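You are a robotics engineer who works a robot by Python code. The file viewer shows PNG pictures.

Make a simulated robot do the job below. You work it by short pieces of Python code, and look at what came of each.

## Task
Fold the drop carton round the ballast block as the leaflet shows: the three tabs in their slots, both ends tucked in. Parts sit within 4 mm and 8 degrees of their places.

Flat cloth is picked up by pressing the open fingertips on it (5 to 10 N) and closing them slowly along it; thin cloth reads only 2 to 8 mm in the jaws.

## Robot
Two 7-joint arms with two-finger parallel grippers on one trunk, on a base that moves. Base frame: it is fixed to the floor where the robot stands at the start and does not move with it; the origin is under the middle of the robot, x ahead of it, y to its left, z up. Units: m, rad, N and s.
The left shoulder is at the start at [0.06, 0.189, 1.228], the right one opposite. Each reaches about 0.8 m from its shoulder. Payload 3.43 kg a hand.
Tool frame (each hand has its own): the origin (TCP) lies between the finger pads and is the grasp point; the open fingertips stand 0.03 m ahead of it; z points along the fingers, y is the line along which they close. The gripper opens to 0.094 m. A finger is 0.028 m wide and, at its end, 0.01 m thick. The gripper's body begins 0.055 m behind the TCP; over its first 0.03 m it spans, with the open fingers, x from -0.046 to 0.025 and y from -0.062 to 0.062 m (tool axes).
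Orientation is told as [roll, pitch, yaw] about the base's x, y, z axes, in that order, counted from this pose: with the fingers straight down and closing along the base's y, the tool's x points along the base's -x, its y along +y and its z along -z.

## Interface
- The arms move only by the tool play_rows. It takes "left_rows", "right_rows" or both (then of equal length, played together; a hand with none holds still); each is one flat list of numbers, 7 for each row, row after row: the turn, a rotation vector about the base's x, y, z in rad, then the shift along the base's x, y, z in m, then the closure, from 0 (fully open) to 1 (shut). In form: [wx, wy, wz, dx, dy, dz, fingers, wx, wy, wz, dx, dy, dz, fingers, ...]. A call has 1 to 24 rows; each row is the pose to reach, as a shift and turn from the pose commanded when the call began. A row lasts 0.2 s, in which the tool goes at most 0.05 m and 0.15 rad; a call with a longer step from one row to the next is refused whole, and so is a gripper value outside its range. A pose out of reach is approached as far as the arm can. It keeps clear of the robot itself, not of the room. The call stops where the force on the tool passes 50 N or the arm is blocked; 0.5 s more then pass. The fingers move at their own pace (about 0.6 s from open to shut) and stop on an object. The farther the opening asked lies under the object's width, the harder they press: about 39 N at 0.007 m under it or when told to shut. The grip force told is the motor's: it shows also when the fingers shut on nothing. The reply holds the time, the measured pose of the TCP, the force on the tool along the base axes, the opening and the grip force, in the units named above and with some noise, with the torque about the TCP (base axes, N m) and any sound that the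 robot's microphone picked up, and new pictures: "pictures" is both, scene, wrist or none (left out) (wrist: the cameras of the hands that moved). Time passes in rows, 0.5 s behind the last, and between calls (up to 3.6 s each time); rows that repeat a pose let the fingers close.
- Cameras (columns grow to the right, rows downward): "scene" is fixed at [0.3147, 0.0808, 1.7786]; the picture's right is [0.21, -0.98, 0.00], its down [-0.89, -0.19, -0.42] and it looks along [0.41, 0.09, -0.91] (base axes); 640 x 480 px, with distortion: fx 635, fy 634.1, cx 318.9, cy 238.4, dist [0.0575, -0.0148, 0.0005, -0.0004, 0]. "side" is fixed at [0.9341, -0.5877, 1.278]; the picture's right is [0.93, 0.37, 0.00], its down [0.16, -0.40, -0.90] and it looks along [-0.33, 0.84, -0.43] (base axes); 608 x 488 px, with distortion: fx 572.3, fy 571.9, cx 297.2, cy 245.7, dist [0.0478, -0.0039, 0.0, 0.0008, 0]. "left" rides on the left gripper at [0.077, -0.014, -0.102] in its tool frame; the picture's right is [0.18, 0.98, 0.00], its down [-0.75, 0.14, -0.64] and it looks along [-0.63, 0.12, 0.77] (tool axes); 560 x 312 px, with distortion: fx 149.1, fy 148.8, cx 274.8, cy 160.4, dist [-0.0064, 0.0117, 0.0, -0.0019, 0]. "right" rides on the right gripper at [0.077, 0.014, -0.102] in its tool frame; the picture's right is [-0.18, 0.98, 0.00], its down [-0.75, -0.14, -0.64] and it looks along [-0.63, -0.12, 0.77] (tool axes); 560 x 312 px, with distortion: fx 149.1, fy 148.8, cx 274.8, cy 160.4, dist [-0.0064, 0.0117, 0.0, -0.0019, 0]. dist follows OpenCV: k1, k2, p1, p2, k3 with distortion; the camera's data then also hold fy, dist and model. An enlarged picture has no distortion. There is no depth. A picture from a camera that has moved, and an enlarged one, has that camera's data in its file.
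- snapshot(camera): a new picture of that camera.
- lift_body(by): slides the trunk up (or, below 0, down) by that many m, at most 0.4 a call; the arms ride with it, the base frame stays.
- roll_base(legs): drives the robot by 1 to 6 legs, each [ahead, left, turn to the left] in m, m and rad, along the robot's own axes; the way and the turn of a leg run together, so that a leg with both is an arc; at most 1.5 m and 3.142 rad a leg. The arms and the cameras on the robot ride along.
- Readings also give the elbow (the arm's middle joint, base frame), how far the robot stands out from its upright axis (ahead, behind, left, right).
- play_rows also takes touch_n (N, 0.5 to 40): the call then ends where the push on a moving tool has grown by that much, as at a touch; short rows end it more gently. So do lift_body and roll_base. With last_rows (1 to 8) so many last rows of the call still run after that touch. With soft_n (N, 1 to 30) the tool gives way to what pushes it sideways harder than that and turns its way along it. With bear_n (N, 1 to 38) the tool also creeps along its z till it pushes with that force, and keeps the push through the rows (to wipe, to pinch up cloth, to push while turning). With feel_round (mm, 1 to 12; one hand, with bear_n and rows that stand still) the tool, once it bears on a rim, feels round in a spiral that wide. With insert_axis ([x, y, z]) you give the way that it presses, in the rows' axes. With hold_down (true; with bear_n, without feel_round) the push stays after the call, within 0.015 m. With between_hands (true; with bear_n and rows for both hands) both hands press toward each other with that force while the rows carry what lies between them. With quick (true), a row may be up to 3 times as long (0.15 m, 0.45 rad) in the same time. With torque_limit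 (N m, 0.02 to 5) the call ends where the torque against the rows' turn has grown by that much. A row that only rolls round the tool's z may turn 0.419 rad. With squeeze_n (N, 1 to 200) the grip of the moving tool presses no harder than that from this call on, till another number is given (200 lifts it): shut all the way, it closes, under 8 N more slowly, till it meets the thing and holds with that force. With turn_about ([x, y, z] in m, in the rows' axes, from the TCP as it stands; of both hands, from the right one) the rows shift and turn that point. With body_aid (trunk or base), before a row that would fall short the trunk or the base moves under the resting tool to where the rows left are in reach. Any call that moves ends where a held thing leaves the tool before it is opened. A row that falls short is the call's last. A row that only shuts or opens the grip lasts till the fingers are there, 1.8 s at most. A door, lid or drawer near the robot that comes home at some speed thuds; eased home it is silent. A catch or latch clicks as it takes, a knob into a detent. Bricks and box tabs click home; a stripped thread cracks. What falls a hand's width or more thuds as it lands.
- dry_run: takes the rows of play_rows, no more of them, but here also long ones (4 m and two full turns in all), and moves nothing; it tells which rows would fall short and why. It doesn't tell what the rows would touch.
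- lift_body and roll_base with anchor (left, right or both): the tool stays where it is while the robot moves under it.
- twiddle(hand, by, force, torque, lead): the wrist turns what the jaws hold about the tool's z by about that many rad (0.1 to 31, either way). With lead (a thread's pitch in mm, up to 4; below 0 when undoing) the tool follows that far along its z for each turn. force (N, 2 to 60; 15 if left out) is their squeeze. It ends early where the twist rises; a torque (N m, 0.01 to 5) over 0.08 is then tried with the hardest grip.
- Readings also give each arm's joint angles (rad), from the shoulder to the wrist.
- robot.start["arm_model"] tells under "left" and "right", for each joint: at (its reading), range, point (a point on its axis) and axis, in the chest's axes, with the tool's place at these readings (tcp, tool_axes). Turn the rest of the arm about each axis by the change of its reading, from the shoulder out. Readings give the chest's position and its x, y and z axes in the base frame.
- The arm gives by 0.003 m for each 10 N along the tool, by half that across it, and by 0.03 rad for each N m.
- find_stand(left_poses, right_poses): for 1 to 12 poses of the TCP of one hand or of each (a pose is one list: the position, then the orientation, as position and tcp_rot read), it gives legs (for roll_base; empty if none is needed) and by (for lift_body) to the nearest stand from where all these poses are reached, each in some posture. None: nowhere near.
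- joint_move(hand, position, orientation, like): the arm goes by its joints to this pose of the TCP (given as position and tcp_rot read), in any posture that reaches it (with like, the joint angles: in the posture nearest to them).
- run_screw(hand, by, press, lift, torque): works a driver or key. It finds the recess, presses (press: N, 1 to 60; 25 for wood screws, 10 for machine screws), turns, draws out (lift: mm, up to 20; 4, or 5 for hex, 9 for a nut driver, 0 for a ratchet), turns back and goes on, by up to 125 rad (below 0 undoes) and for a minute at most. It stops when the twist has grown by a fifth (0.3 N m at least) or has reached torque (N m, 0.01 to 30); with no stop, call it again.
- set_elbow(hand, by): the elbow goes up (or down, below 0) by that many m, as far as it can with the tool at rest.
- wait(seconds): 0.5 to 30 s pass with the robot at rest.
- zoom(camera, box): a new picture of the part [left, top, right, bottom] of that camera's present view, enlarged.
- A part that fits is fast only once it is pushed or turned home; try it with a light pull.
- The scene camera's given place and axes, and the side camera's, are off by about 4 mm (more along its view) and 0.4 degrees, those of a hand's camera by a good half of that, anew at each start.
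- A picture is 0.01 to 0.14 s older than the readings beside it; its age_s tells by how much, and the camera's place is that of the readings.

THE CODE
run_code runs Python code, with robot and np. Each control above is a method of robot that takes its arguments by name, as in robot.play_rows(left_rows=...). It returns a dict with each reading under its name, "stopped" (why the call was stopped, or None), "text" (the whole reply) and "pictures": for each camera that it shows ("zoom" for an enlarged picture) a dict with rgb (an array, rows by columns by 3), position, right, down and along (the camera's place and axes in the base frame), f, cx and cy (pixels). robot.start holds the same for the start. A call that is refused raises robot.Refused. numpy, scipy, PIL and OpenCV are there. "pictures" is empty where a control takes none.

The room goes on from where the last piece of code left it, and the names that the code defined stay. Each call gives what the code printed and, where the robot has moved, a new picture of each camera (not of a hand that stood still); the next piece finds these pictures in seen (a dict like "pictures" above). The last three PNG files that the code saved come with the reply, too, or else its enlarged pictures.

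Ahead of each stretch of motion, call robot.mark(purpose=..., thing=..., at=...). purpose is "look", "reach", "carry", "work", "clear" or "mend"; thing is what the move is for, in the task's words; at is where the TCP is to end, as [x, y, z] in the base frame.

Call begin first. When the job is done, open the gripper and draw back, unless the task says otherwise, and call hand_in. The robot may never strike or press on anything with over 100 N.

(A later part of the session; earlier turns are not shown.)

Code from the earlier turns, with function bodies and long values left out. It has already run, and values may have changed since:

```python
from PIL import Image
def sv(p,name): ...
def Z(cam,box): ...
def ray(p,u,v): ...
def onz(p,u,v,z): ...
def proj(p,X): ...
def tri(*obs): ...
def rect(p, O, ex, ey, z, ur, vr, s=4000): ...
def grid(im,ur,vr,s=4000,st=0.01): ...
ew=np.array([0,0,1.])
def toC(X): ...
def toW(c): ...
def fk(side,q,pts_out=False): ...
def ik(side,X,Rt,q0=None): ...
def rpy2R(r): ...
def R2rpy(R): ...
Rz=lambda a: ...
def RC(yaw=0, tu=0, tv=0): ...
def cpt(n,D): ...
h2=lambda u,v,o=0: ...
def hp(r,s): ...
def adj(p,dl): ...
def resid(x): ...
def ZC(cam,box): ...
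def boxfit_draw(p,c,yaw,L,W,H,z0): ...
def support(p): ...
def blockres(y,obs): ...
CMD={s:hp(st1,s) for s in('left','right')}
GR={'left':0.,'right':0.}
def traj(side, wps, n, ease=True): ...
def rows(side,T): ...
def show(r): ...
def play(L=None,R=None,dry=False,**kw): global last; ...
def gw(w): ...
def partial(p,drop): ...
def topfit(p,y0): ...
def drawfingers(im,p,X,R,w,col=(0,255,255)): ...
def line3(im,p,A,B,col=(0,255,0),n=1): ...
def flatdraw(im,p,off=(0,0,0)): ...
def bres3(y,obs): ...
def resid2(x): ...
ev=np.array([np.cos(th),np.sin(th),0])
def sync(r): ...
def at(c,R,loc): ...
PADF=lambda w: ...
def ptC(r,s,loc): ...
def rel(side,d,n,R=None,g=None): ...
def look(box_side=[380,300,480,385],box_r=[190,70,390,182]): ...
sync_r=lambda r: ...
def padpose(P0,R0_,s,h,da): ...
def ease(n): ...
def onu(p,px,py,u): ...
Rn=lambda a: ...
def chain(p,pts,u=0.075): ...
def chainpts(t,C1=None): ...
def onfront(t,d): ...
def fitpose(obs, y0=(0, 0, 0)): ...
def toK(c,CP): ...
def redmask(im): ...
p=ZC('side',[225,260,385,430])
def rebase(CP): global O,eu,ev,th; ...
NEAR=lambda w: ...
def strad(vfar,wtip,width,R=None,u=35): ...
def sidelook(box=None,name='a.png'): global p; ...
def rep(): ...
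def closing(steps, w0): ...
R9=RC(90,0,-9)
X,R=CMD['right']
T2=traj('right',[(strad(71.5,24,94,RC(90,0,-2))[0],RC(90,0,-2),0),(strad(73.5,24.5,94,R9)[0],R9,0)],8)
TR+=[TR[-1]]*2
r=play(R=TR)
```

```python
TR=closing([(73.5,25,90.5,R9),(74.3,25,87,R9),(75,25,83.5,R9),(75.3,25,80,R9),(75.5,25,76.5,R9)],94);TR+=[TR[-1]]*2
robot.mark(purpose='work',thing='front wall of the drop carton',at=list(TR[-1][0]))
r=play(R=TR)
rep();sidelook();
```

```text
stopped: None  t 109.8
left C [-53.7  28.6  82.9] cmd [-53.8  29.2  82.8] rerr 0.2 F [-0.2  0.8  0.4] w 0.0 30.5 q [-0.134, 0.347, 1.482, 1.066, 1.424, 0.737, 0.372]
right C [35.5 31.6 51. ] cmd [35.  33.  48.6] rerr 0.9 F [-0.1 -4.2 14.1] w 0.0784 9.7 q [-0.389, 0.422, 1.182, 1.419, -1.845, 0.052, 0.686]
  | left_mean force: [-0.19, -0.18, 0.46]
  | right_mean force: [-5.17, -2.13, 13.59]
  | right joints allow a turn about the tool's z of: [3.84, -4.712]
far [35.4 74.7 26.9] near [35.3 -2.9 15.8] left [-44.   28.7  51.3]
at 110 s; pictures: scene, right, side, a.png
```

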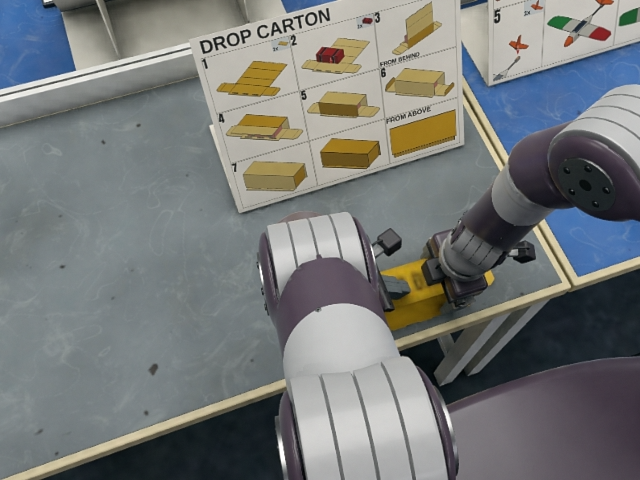

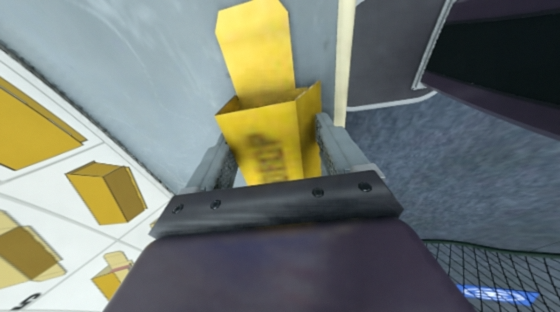

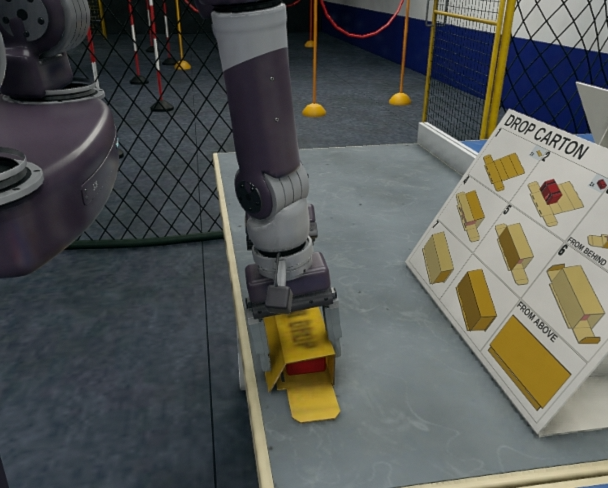

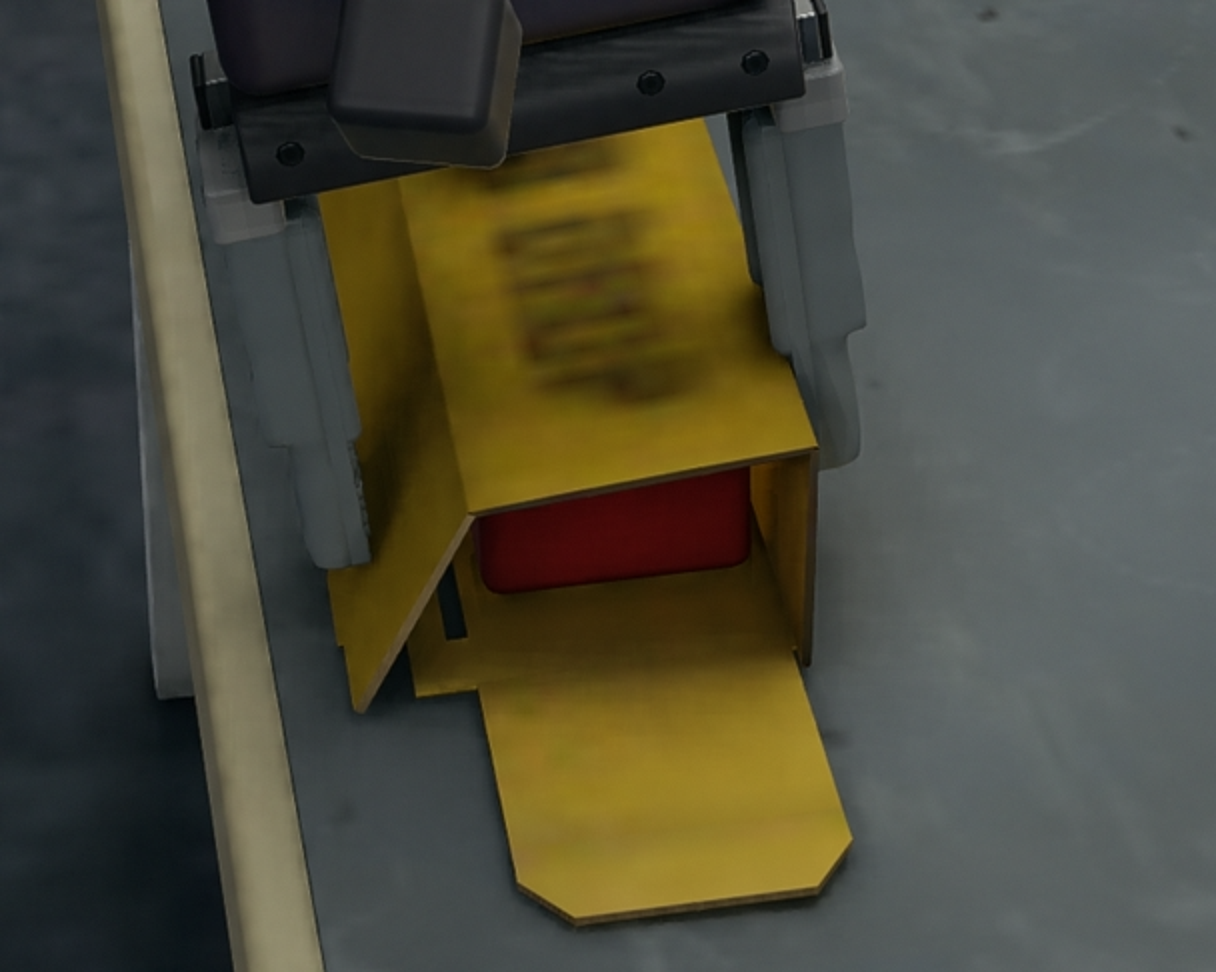

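```python
chain(p,[h2(811,665),h2(817,447),h2(470,513),h2(354,706)])
print(onu(p,*h2(415,693),0.0707))
R5=RC(90,0,-5);g=GR['right']
TR=traj('right',[(strad(75,24.8,76.5,R5)[0],R5,g)],5);TR+=[TR[-1]]*2
robot.mark(purpose='work',thing='front wall of the drop carton',at=list(TR[-1][0]))
r=play(R=TR)
rep();sidelook();
```

```text
[[72.6, 4.0], [72.4, 51.0], [12.3, 43.4], [-8.5, 4.3]] len [47.  60.6 44.3] abs [ 90.3 187.2 242. ] creases [90.3 96.9 54.9]
[70.7         2.62960443  2.34365937]
stopped: None  t 111.3
left C [-53.4  29.3  82.8] cmd [-53.8  29.2  82.8] rerr 0.3 F [ 0.7 -0.3  0.2] w 0.0 30.5 q [-0.134, 0.344, 1.484, 1.068, 1.426, 0.737, 0.372]
right C [35.9 37.2 50.5] cmd [35.  34.3 51.4] rerr 0.3 F [-0.2 -0.5  3. ] w 0.0772 4.4 q [-0.372, 0.569, 0.942, 1.552, -1.822, 0.031, 0.646]
  | left_mean force: [0.25, -0.01, -0.08]
  | right_mean force: [0.01, -1.32, 3.91]
  | right joints allow a turn about the tool's z of: [4.014, -4.712]
far [35.8 78.4 24.1] near [35.7  1.5 17.2] left [-43.7  29.4  51.1]
at 111 s; pictures: scene, right, side, a.png
```

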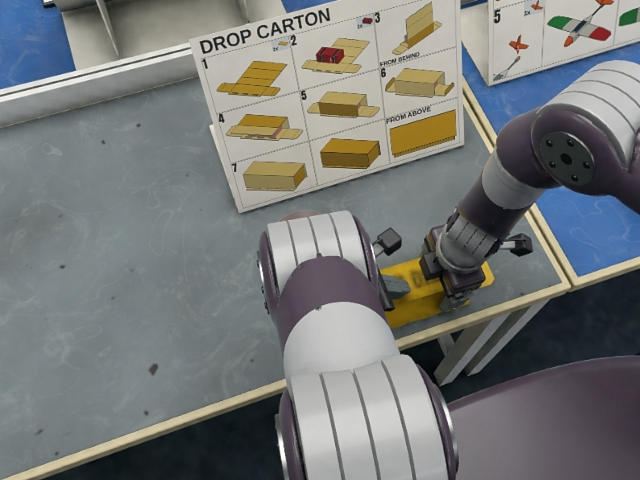

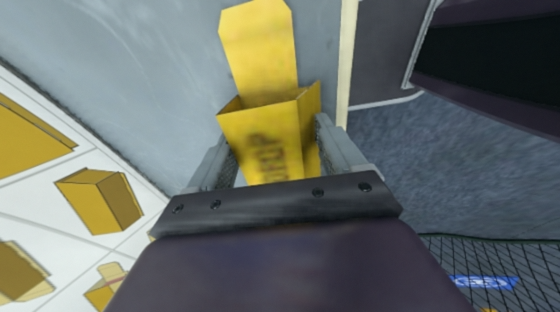

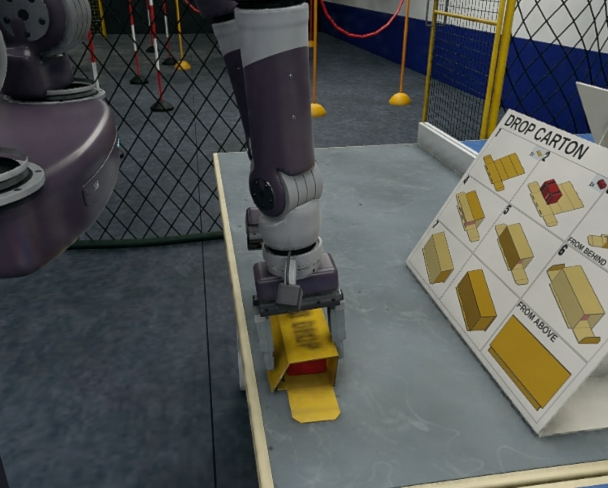

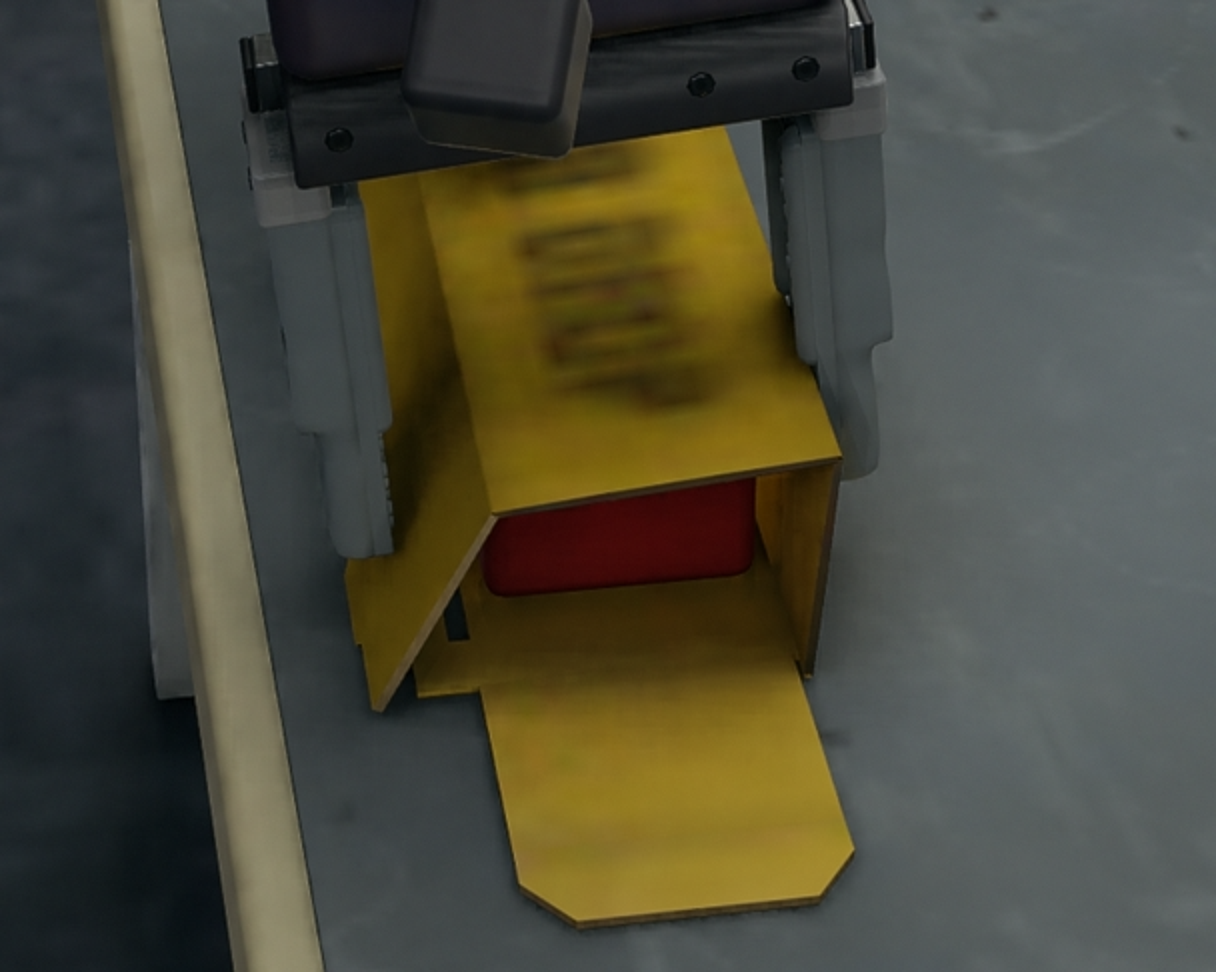

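```python
def relw(steps):
    # steps: (dv, dw, width) from the commanded pose; arm leads, fingers follow
    X0,R=CMD['right'];T=[];prev=X0;g=GR['right']
    for dv,dw,wd in steps:
        X=X0+(dv*ev+dw*ew)/1000;g2=gw(wd/1000);T+=[((prev+X)/2,R,g),(X,R,g2)];prev=X;g=g2
    return T
TR=relw([(0,2.5,76.5),(0.5,3.8,73.2),(1.5,4.5,70)]);TR+=[TR[-1]]*2
robot.mark(purpose='work',thing='front wall of the drop carton',at=list(TR[-1][0]))
r=play(R=TR)
rep();sidelook();
```

```text
stopped: stopped in row 3 (right hand): the held thing left the tool; the commanded pose is now the measured one  t 112.4
left C [-53.7  29.5  82.8] cmd [-53.8  29.2  82.8] rerr 0.3 F [ 0.6 -0.5  0.3] w 0.0 30.1 q [-0.134, 0.342, 1.484, 1.07, 1.426, 0.737, 0.37]
right C [37.2 34.6 54.2] cmd [37.2 34.6 54.2] rerr 0.0 F [ 0.  -1.4 -0.3] w 0.0768 1.3 q [-0.368, 0.585, 0.897, 1.592, -1.817, 0.028, 0.635]
  | right joints allow a turn about the tool's z of: [4.014, -4.538]
  | stopped in row 3 (right hand): the held thing left the tool; the commanded pose is now the measured one
far [36.9 75.2 27.3] near [37.1 -1.4 21.3] left [-44.   29.6  51.1]
at 112 s; pictures: scene, side, a.png
```

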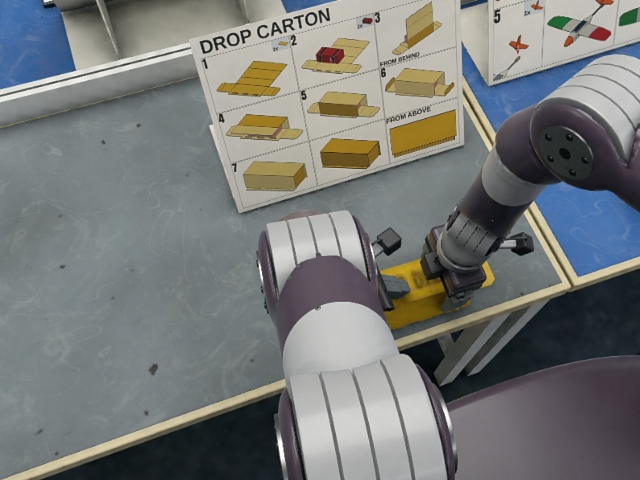

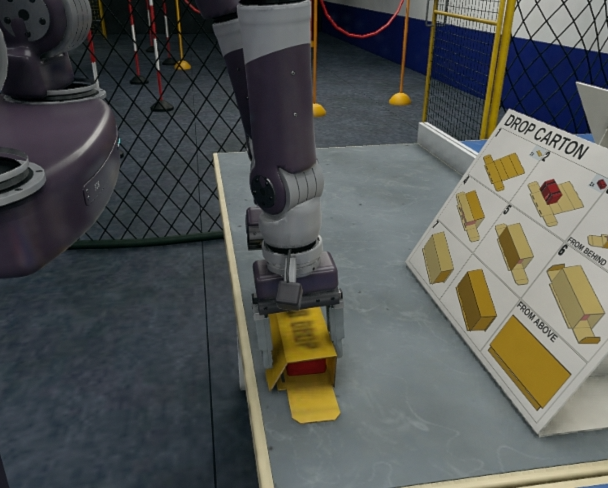

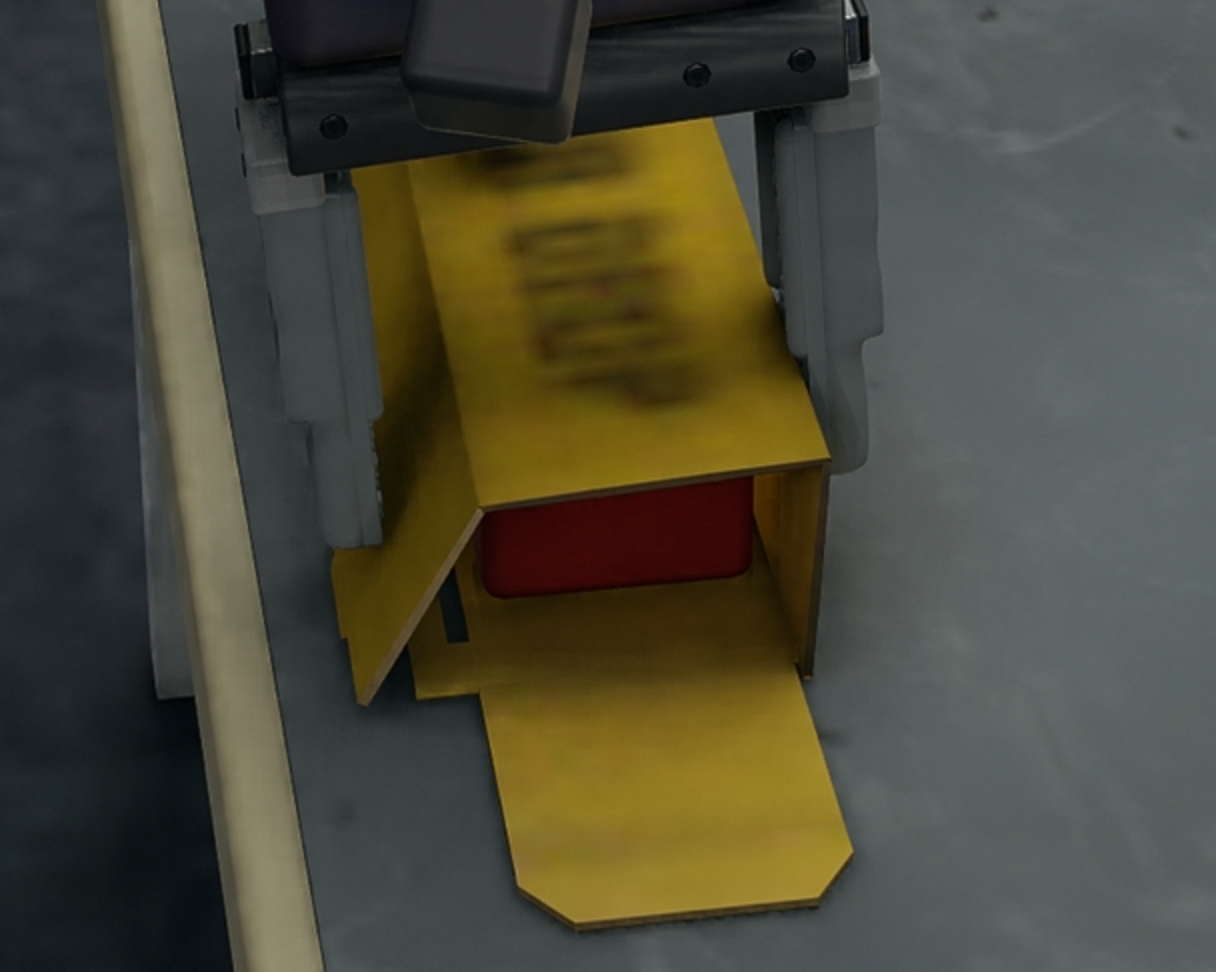

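```python
GR['right']=gw(0.0765)
TR=relw([(0.3,0.7,73.3),(0.8,1.6,70.1),(1.5,2.5,66.9)]);TR+=[TR[-1]]*2
robot.mark(purpose='work',thing='front wall of the drop carton',at=list(TR[-1][0]))
r=play(R=TR)
rep();sidelook([255,310,355,400]);
```

```text
stopped: stopped in row 5 (right hand): the held thing left the tool; the commanded pose is now the measured one  t 114.8
left C [-53.6  29.5  82.7] cmd [-53.8  29.2  82.8] rerr 0.3 F [0.2 0.5 0.4] w 0.0 30.1 q [-0.134, 0.344, 1.484, 1.068, 1.426, 0.737, 0.37]
right C [36.2 37.9 55.4] cmd [36.2 37.9 55.4] rerr 0.0 F [ 0.3 -1.   0.1] w 0.0732 1.7 q [-0.365, 0.614, 0.838, 1.627, -1.813, 0.023, 0.625]
  | right joints allow a turn about the tool's z of: [4.014, -4.538]
  | stopped in row 5 (right hand): the held thing left the tool; the commanded pose is now the measured one
far [35.8 76.5 28. ] near [36.2  3.5 22.9] left [-43.9  29.6  51. ]
at 115 s; pictures: scene, right, side, a.png
```

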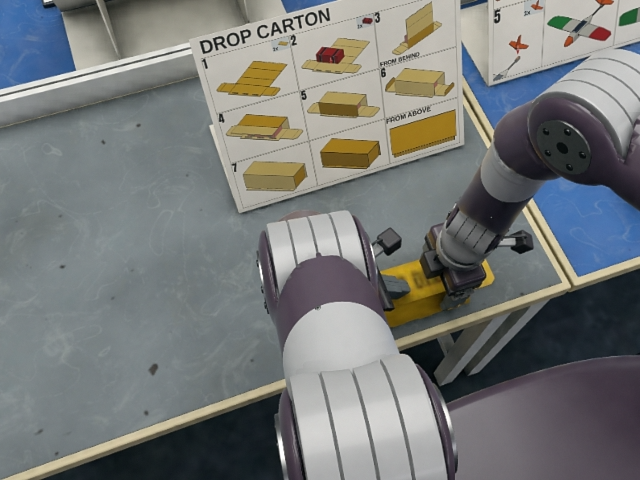

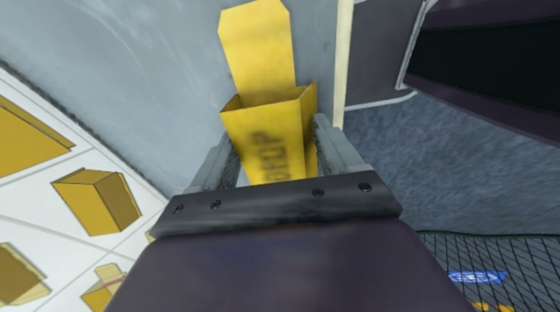

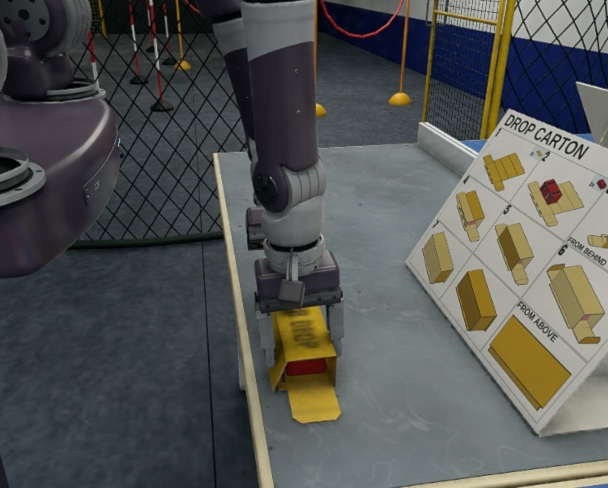

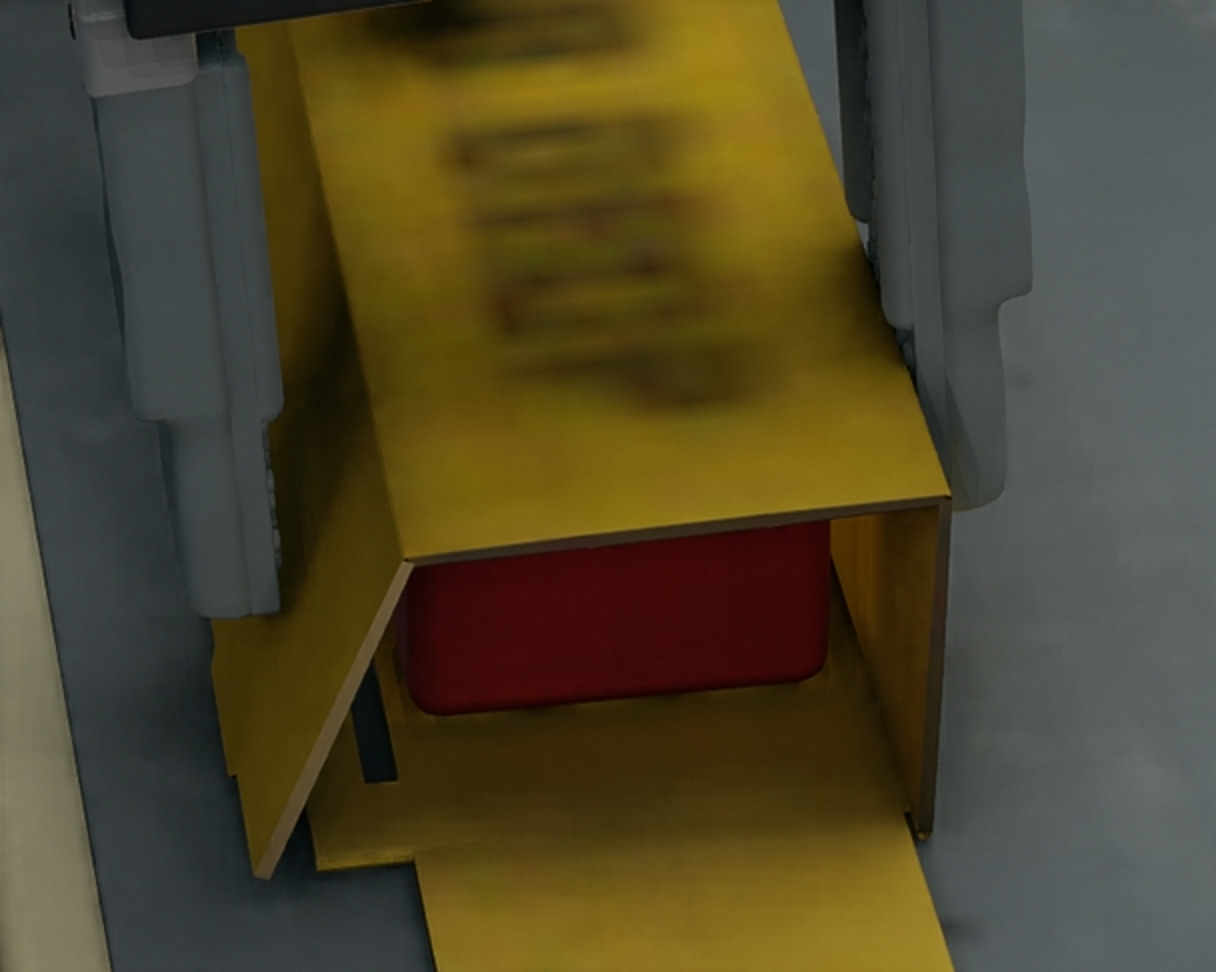

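```python
chain(p,[h2(932,833),h2(951,495),h2(404,560),h2(252,873)])
print('lip',onu(p,*h2(316,865),0.0707),onu(p,*h2(318,871),0.0707),'slot',toC(onz(p,*h2(365,781),0.8208))*1000,toC(onz(p,*h2(398,780),0.8208))*1000)
print('tab',onu(p,*h2(230,775),0.055), 'inner end',onu(p,*h2(269,879),0.075))
```

```text
[[73.7, 1.5], [74.5, 48.4], [13.5, 46.0], [-4.1, 4.8]] len [46.9 61.1 44.8] abs [ 89.  182.3 246.9] creases [89.  93.3 64.7]
lip [70.7         3.56753384  1.54007399] [70.7         3.78188702  0.6605084 ] slot [57.26130633 10.72545839  1.9       ] [57.61610309 14.51303764  1.9       ]
tab [55.         -4.65634273  2.69409236] inner end [75.         -2.1783307   3.74291047]
at 115 s; pictures: none, as the robot has not moved
```

```python
def step(dv,dw,wd,n=3):
    global r
    X0,R=CMD['right'];g=GR['right'];g2=gw(wd/1000)
    T=[(X0+(dv*ev+dw*ew)/1000*(i+1)/n,R,g if i<n-1 else g2) for i in range(n)];T+=[T[-1]]
    r=play(R=T);rep();sidelook([255,310,355,400])
GR['right']=gw(0.0732)
robot.mark(purpose='work',thing='front wall of the drop carton',at=list(CMD['right'][0]))
step(-0.5,2.2,68.5)
```

```text
stopped: None  t 115.8
left C [-53.7  29.5  82.6] cmd [-53.8  29.2  82.8] rerr 0.3 F [-0.6  0.3  0.1] w 0.0 30.4 q [-0.134, 0.344, 1.484, 1.068, 1.426, 0.737, 0.37]
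right C [38.5 37.2 56.6] cmd [36.2 37.4 57.6] rerr 0.2 F [-0.1  0.4 -0.6] w 0.0686 3.2 q [-0.367, 0.606, 0.846, 1.627, -1.812, 0.026, 0.625]
  | right joints allow a turn about the tool's z of: [4.014, -4.538]
far [38.3 73.5 29.1] near [38.6  5.  24.3] left [-44.   29.6  50.9]
at 116 s; pictures: scene, right, side, a.png
```

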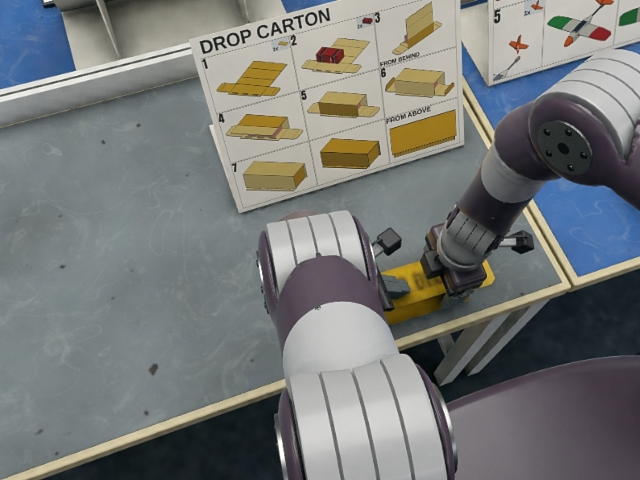

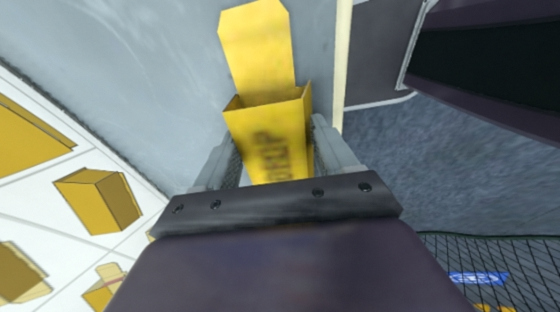

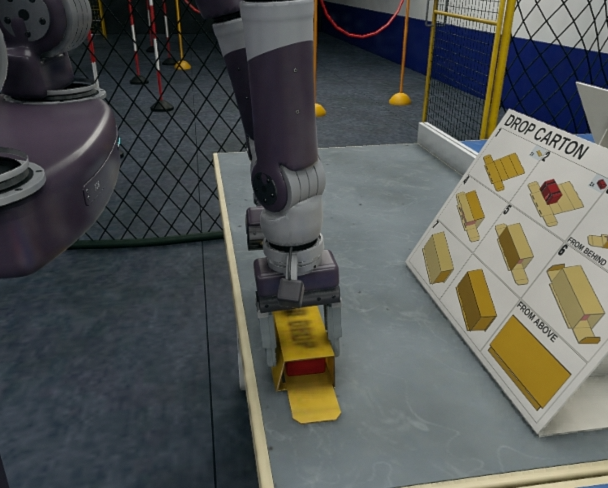

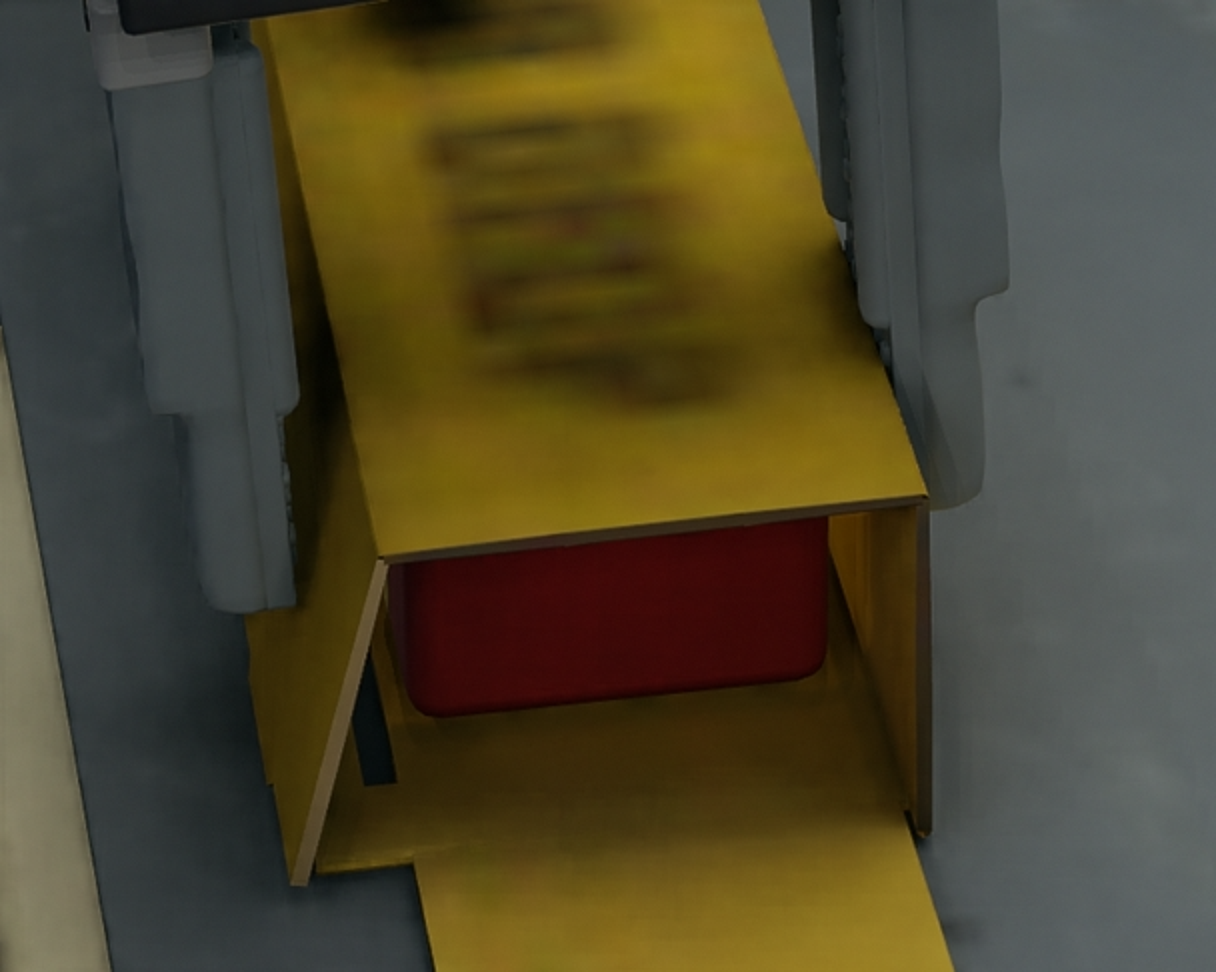

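```python
chain(p,[h2(931,833),h2(929,496),h2(379,557),h2(290,882)])
print('lip',onu(p,*h2(316,867),0.0707),'tab',onu(p,*h2(268,784),0.055), 'inner end',onu(p,*h2(307,885),0.075))
ps=ZC('scene',[370,270,480,345]);Image.fromarray(ps['rgb']).resize((1280,960),Image.BICUBIC).save('b.png')
pr=ZC('right',[250,55,350,135]);Image.fromarray(pr['rgb']).resize((1120,624),Image.BICUBIC).save('c.png')
```

```text
[[73.6, 1.6], [72.1, 48.5], [10.7, 46.7], [0.2, 3.0]] len [47.  61.4 44.9] abs [ 91.9 181.7 256.4] creases [91.9 89.8 74.7]
lip [70.7         3.56319238  1.25576087] tab [55.         -0.2914745   0.90685734] inner end [75.          2.09102823  2.39730961]
at 116 s; pictures: b.png, c.png
```

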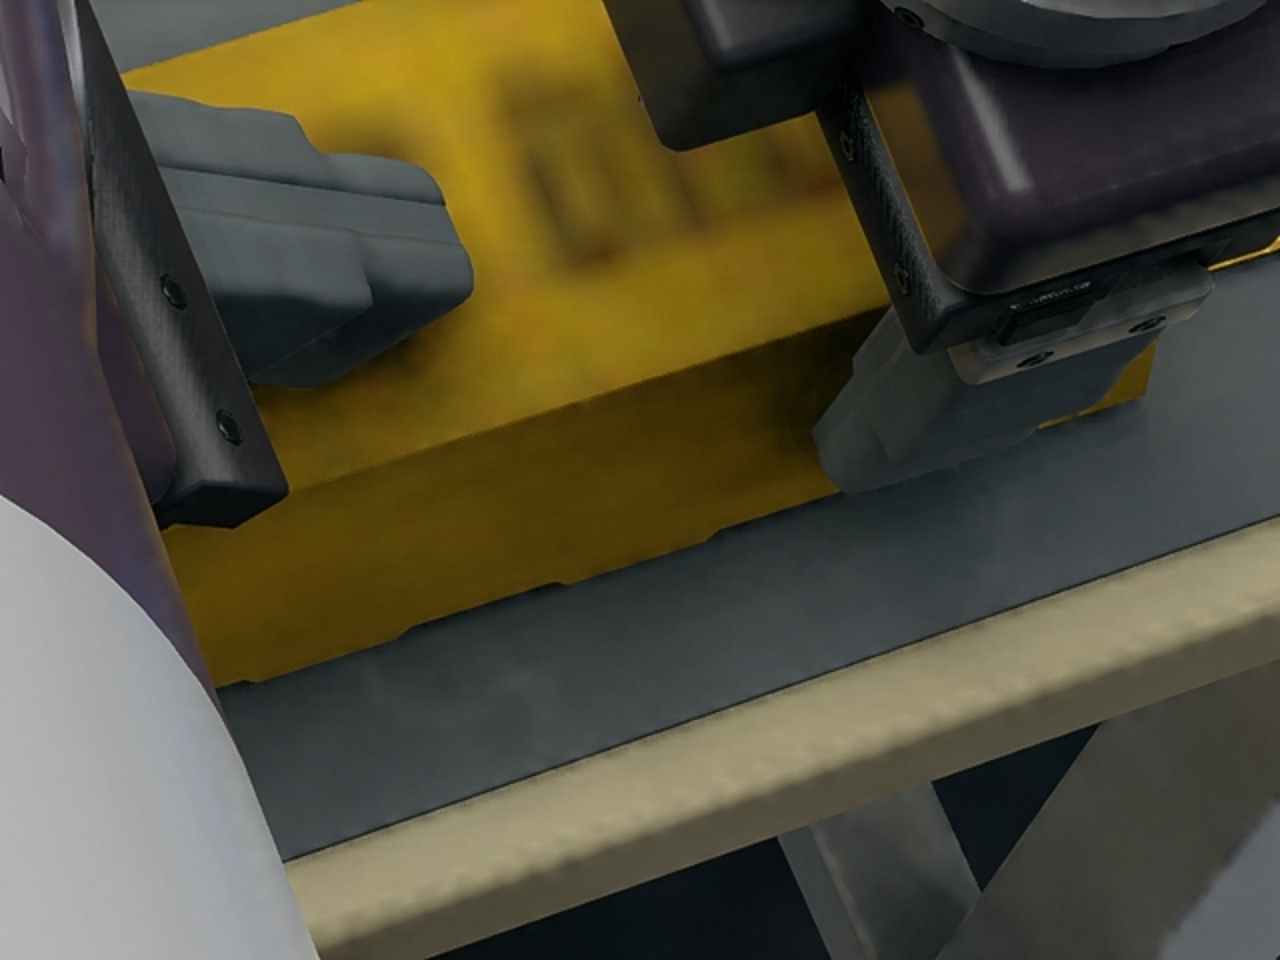

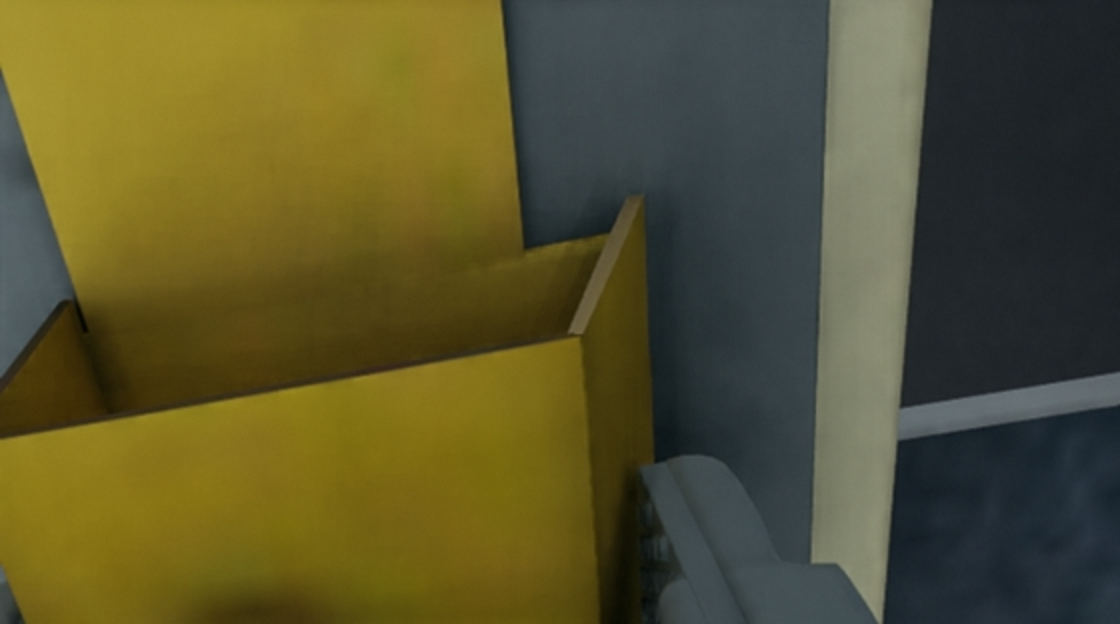

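```python
robot.mark(purpose='work',thing='front wall of the drop carton',at=list(CMD['right'][0]+0.004*ew))
step(0,4.0,68.5,n=2)
```

```text
stopped: stopped in row 3 (right hand): the held thing left the tool; the commanded pose is now the measured one  t 116.8
left C [-53.7  29.5  82.6] cmd [-53.8  29.2  82.8] rerr 0.3 F [-0.5 -0.5  0.5] w 0.0 30.9 q [-0.134, 0.344, 1.484, 1.068, 1.426, 0.737, 0.37]
right C [36.9 37.2 59.5] cmd [36.9 37.2 59.5] rerr 0.0 F [ 0.  -0.4 -0.2] w 0.0686 2.5 q [-0.367, 0.602, 0.834, 1.641, -1.808, 0.026, 0.621]
  | right joints allow a turn about the tool's z of: [4.014, -4.538]
  | stopped in row 3 (right hand): the held thing left the tool; the commanded pose is now the measured one
far [36.7 73.6 32.1] near [37.   5.2 27. ] left [-44.   29.6  50.9]
at 117 s; pictures: scene, side, a.png
```

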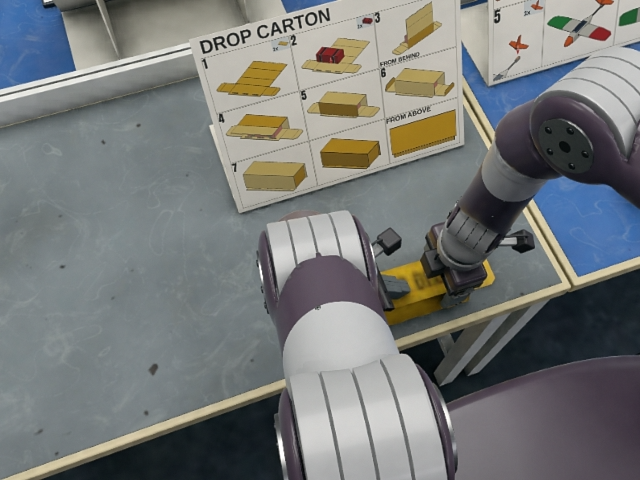

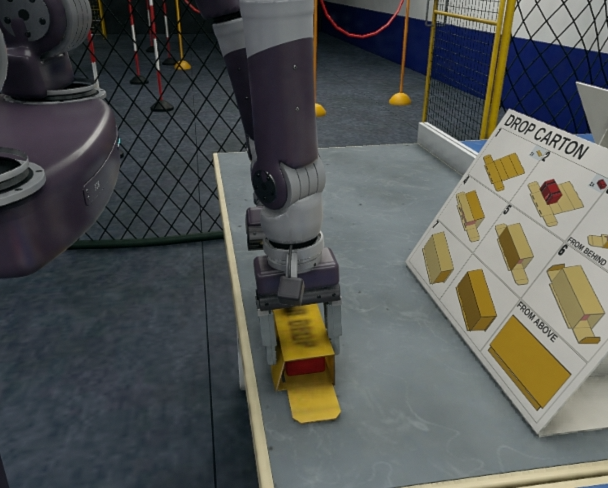

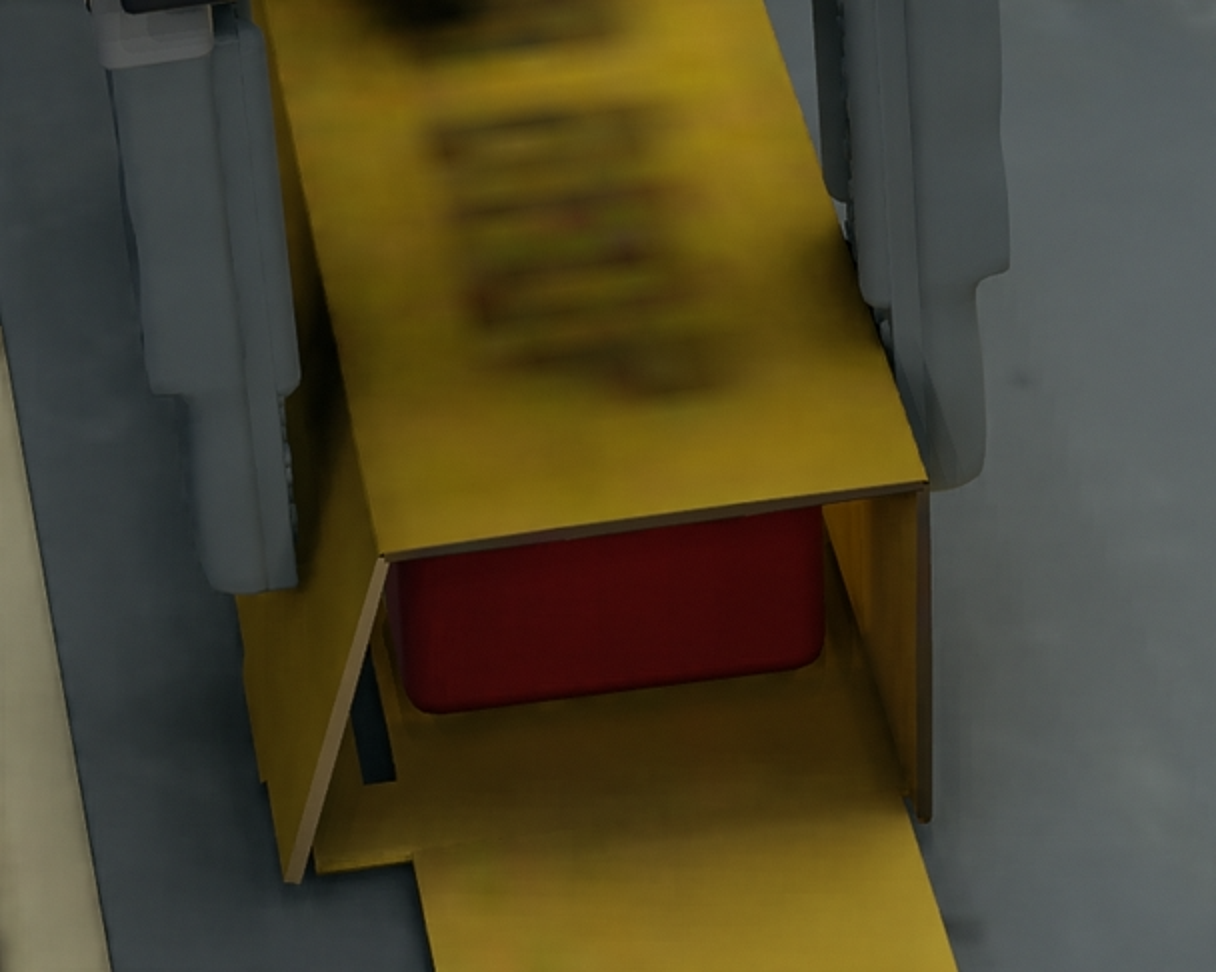

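```python
robot.mark(purpose='work',thing='front wall of the drop carton',at=list(CMD['right'][0]))
step(-1.2,0,65.2,n=2)
```

```text
stopped: None  t 117.7
left C [-53.6  29.5  82.6] cmd [-53.8  29.2  82.8] rerr 0.3 F [0.1 0.2 0. ] w 0.0 30.7 q [-0.134, 0.344, 1.484, 1.068, 1.426, 0.737, 0.37]
right C [37.  34.2 59.1] cmd [36.9 36.  59.5] rerr 0.1 F [-0.2 -0.1  0.3] w 0.0662 6.1 q [-0.37, 0.606, 0.829, 1.646, -1.806, 0.026, 0.623]
  | right joints allow a turn about the tool's z of: [4.014, -4.538]
far [36.7 69.4 31.6] near [37.1  3.4 26.8] left [-43.9  29.6  50.9]
at 118 s; pictures: scene, side, a.png
```

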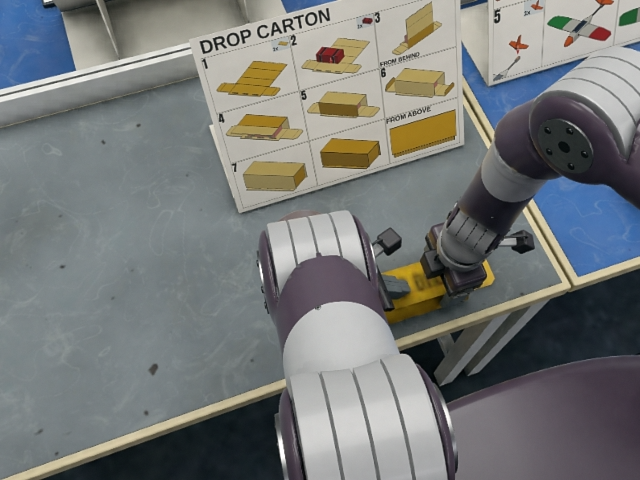

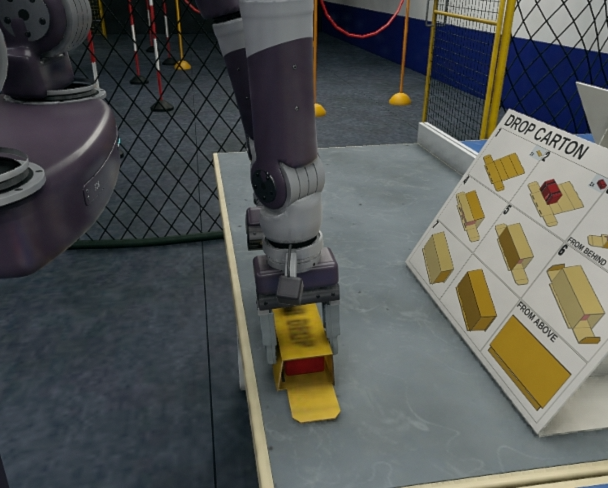

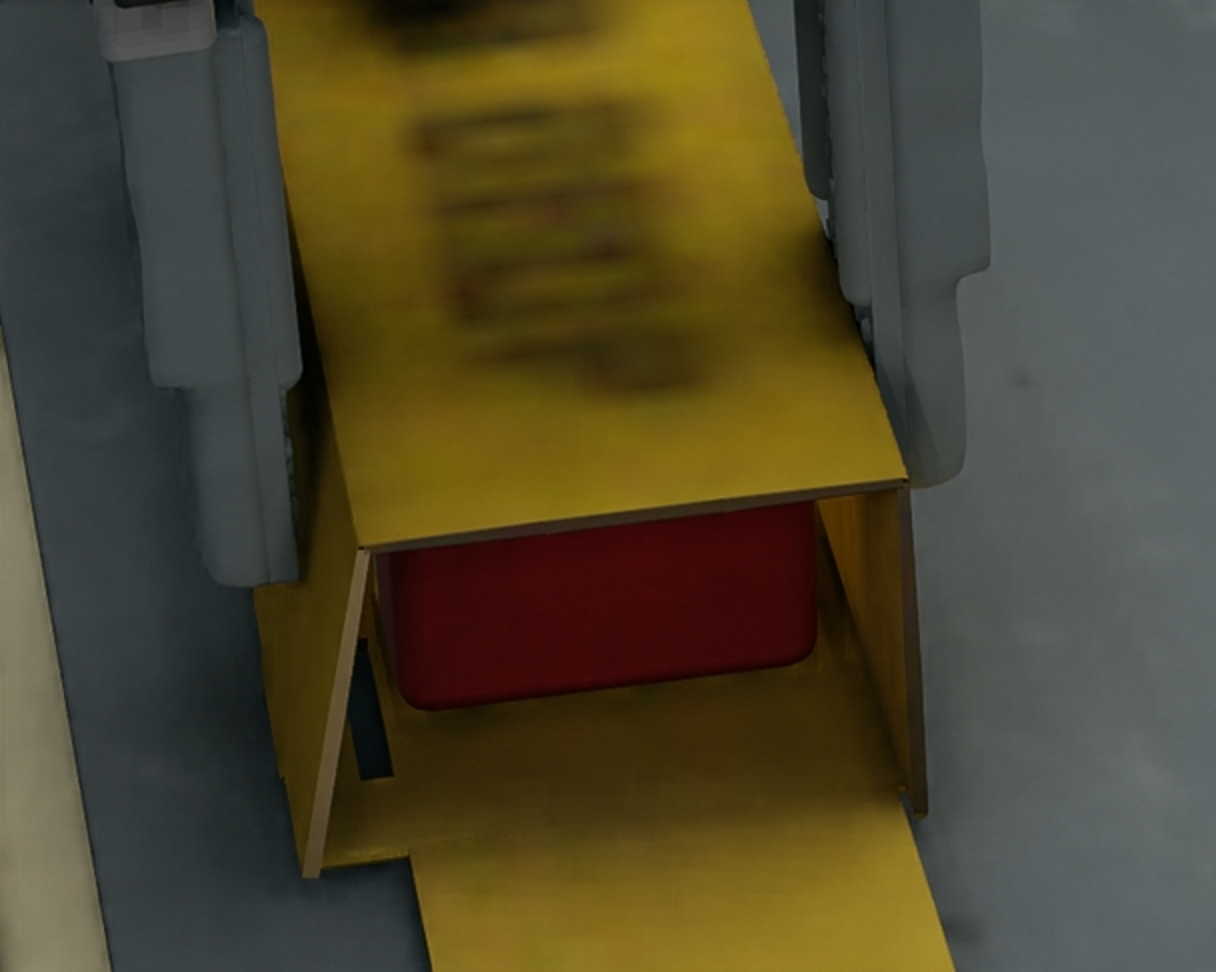

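```python
chain(p,[h2(927,814),h2(908,481),h2(359,547),h2(303,876)])
print('slot',toC(onz(p,*h2(361,779),0.8208))*1000,toC(onz(p,*h2(393,777),0.8208))*1000,'tab',onu(p,*h2(279,778),0.055), 'inner end',onu(p,*h2(319,878),0.075),'flapcorner',onu(p,*h2(409,849),0.0707))
ps=ZC('scene',[370,270,480,345]);Image.fromarray(ps['rgb']).resize((1280,960),Image.BICUBIC).save('b.png')
pr=ZC('right',[250,55,350,135]);Image.fromarray(pr['rgb']).resize((1120,624),Image.BICUBIC).save('c.png')
pl=ZC('left',[230,110,350,200]);Image.fromarray(pl['rgb']).resize((1120,624),Image.BICUBIC).save('a.png')
```

```text
[[73.0, 4.3], [69.6, 50.8], [8.5, 48.3], [1.7, 3.7]] len [46.6 61.1 45.1] abs [ 94.2 182.4 261.2] creases [94.2 88.2 78.8]
slot [56.84119959 10.31032222  1.9       ] [57.00205134 14.00684789  1.9       ] tab [55.          0.99710543  1.62639992] inner end [75.          3.46102995  3.2298898 ] flapcorner [70.7        14.18268003  2.59403586]
at 118 s; pictures: b.png, c.png, a.png
```

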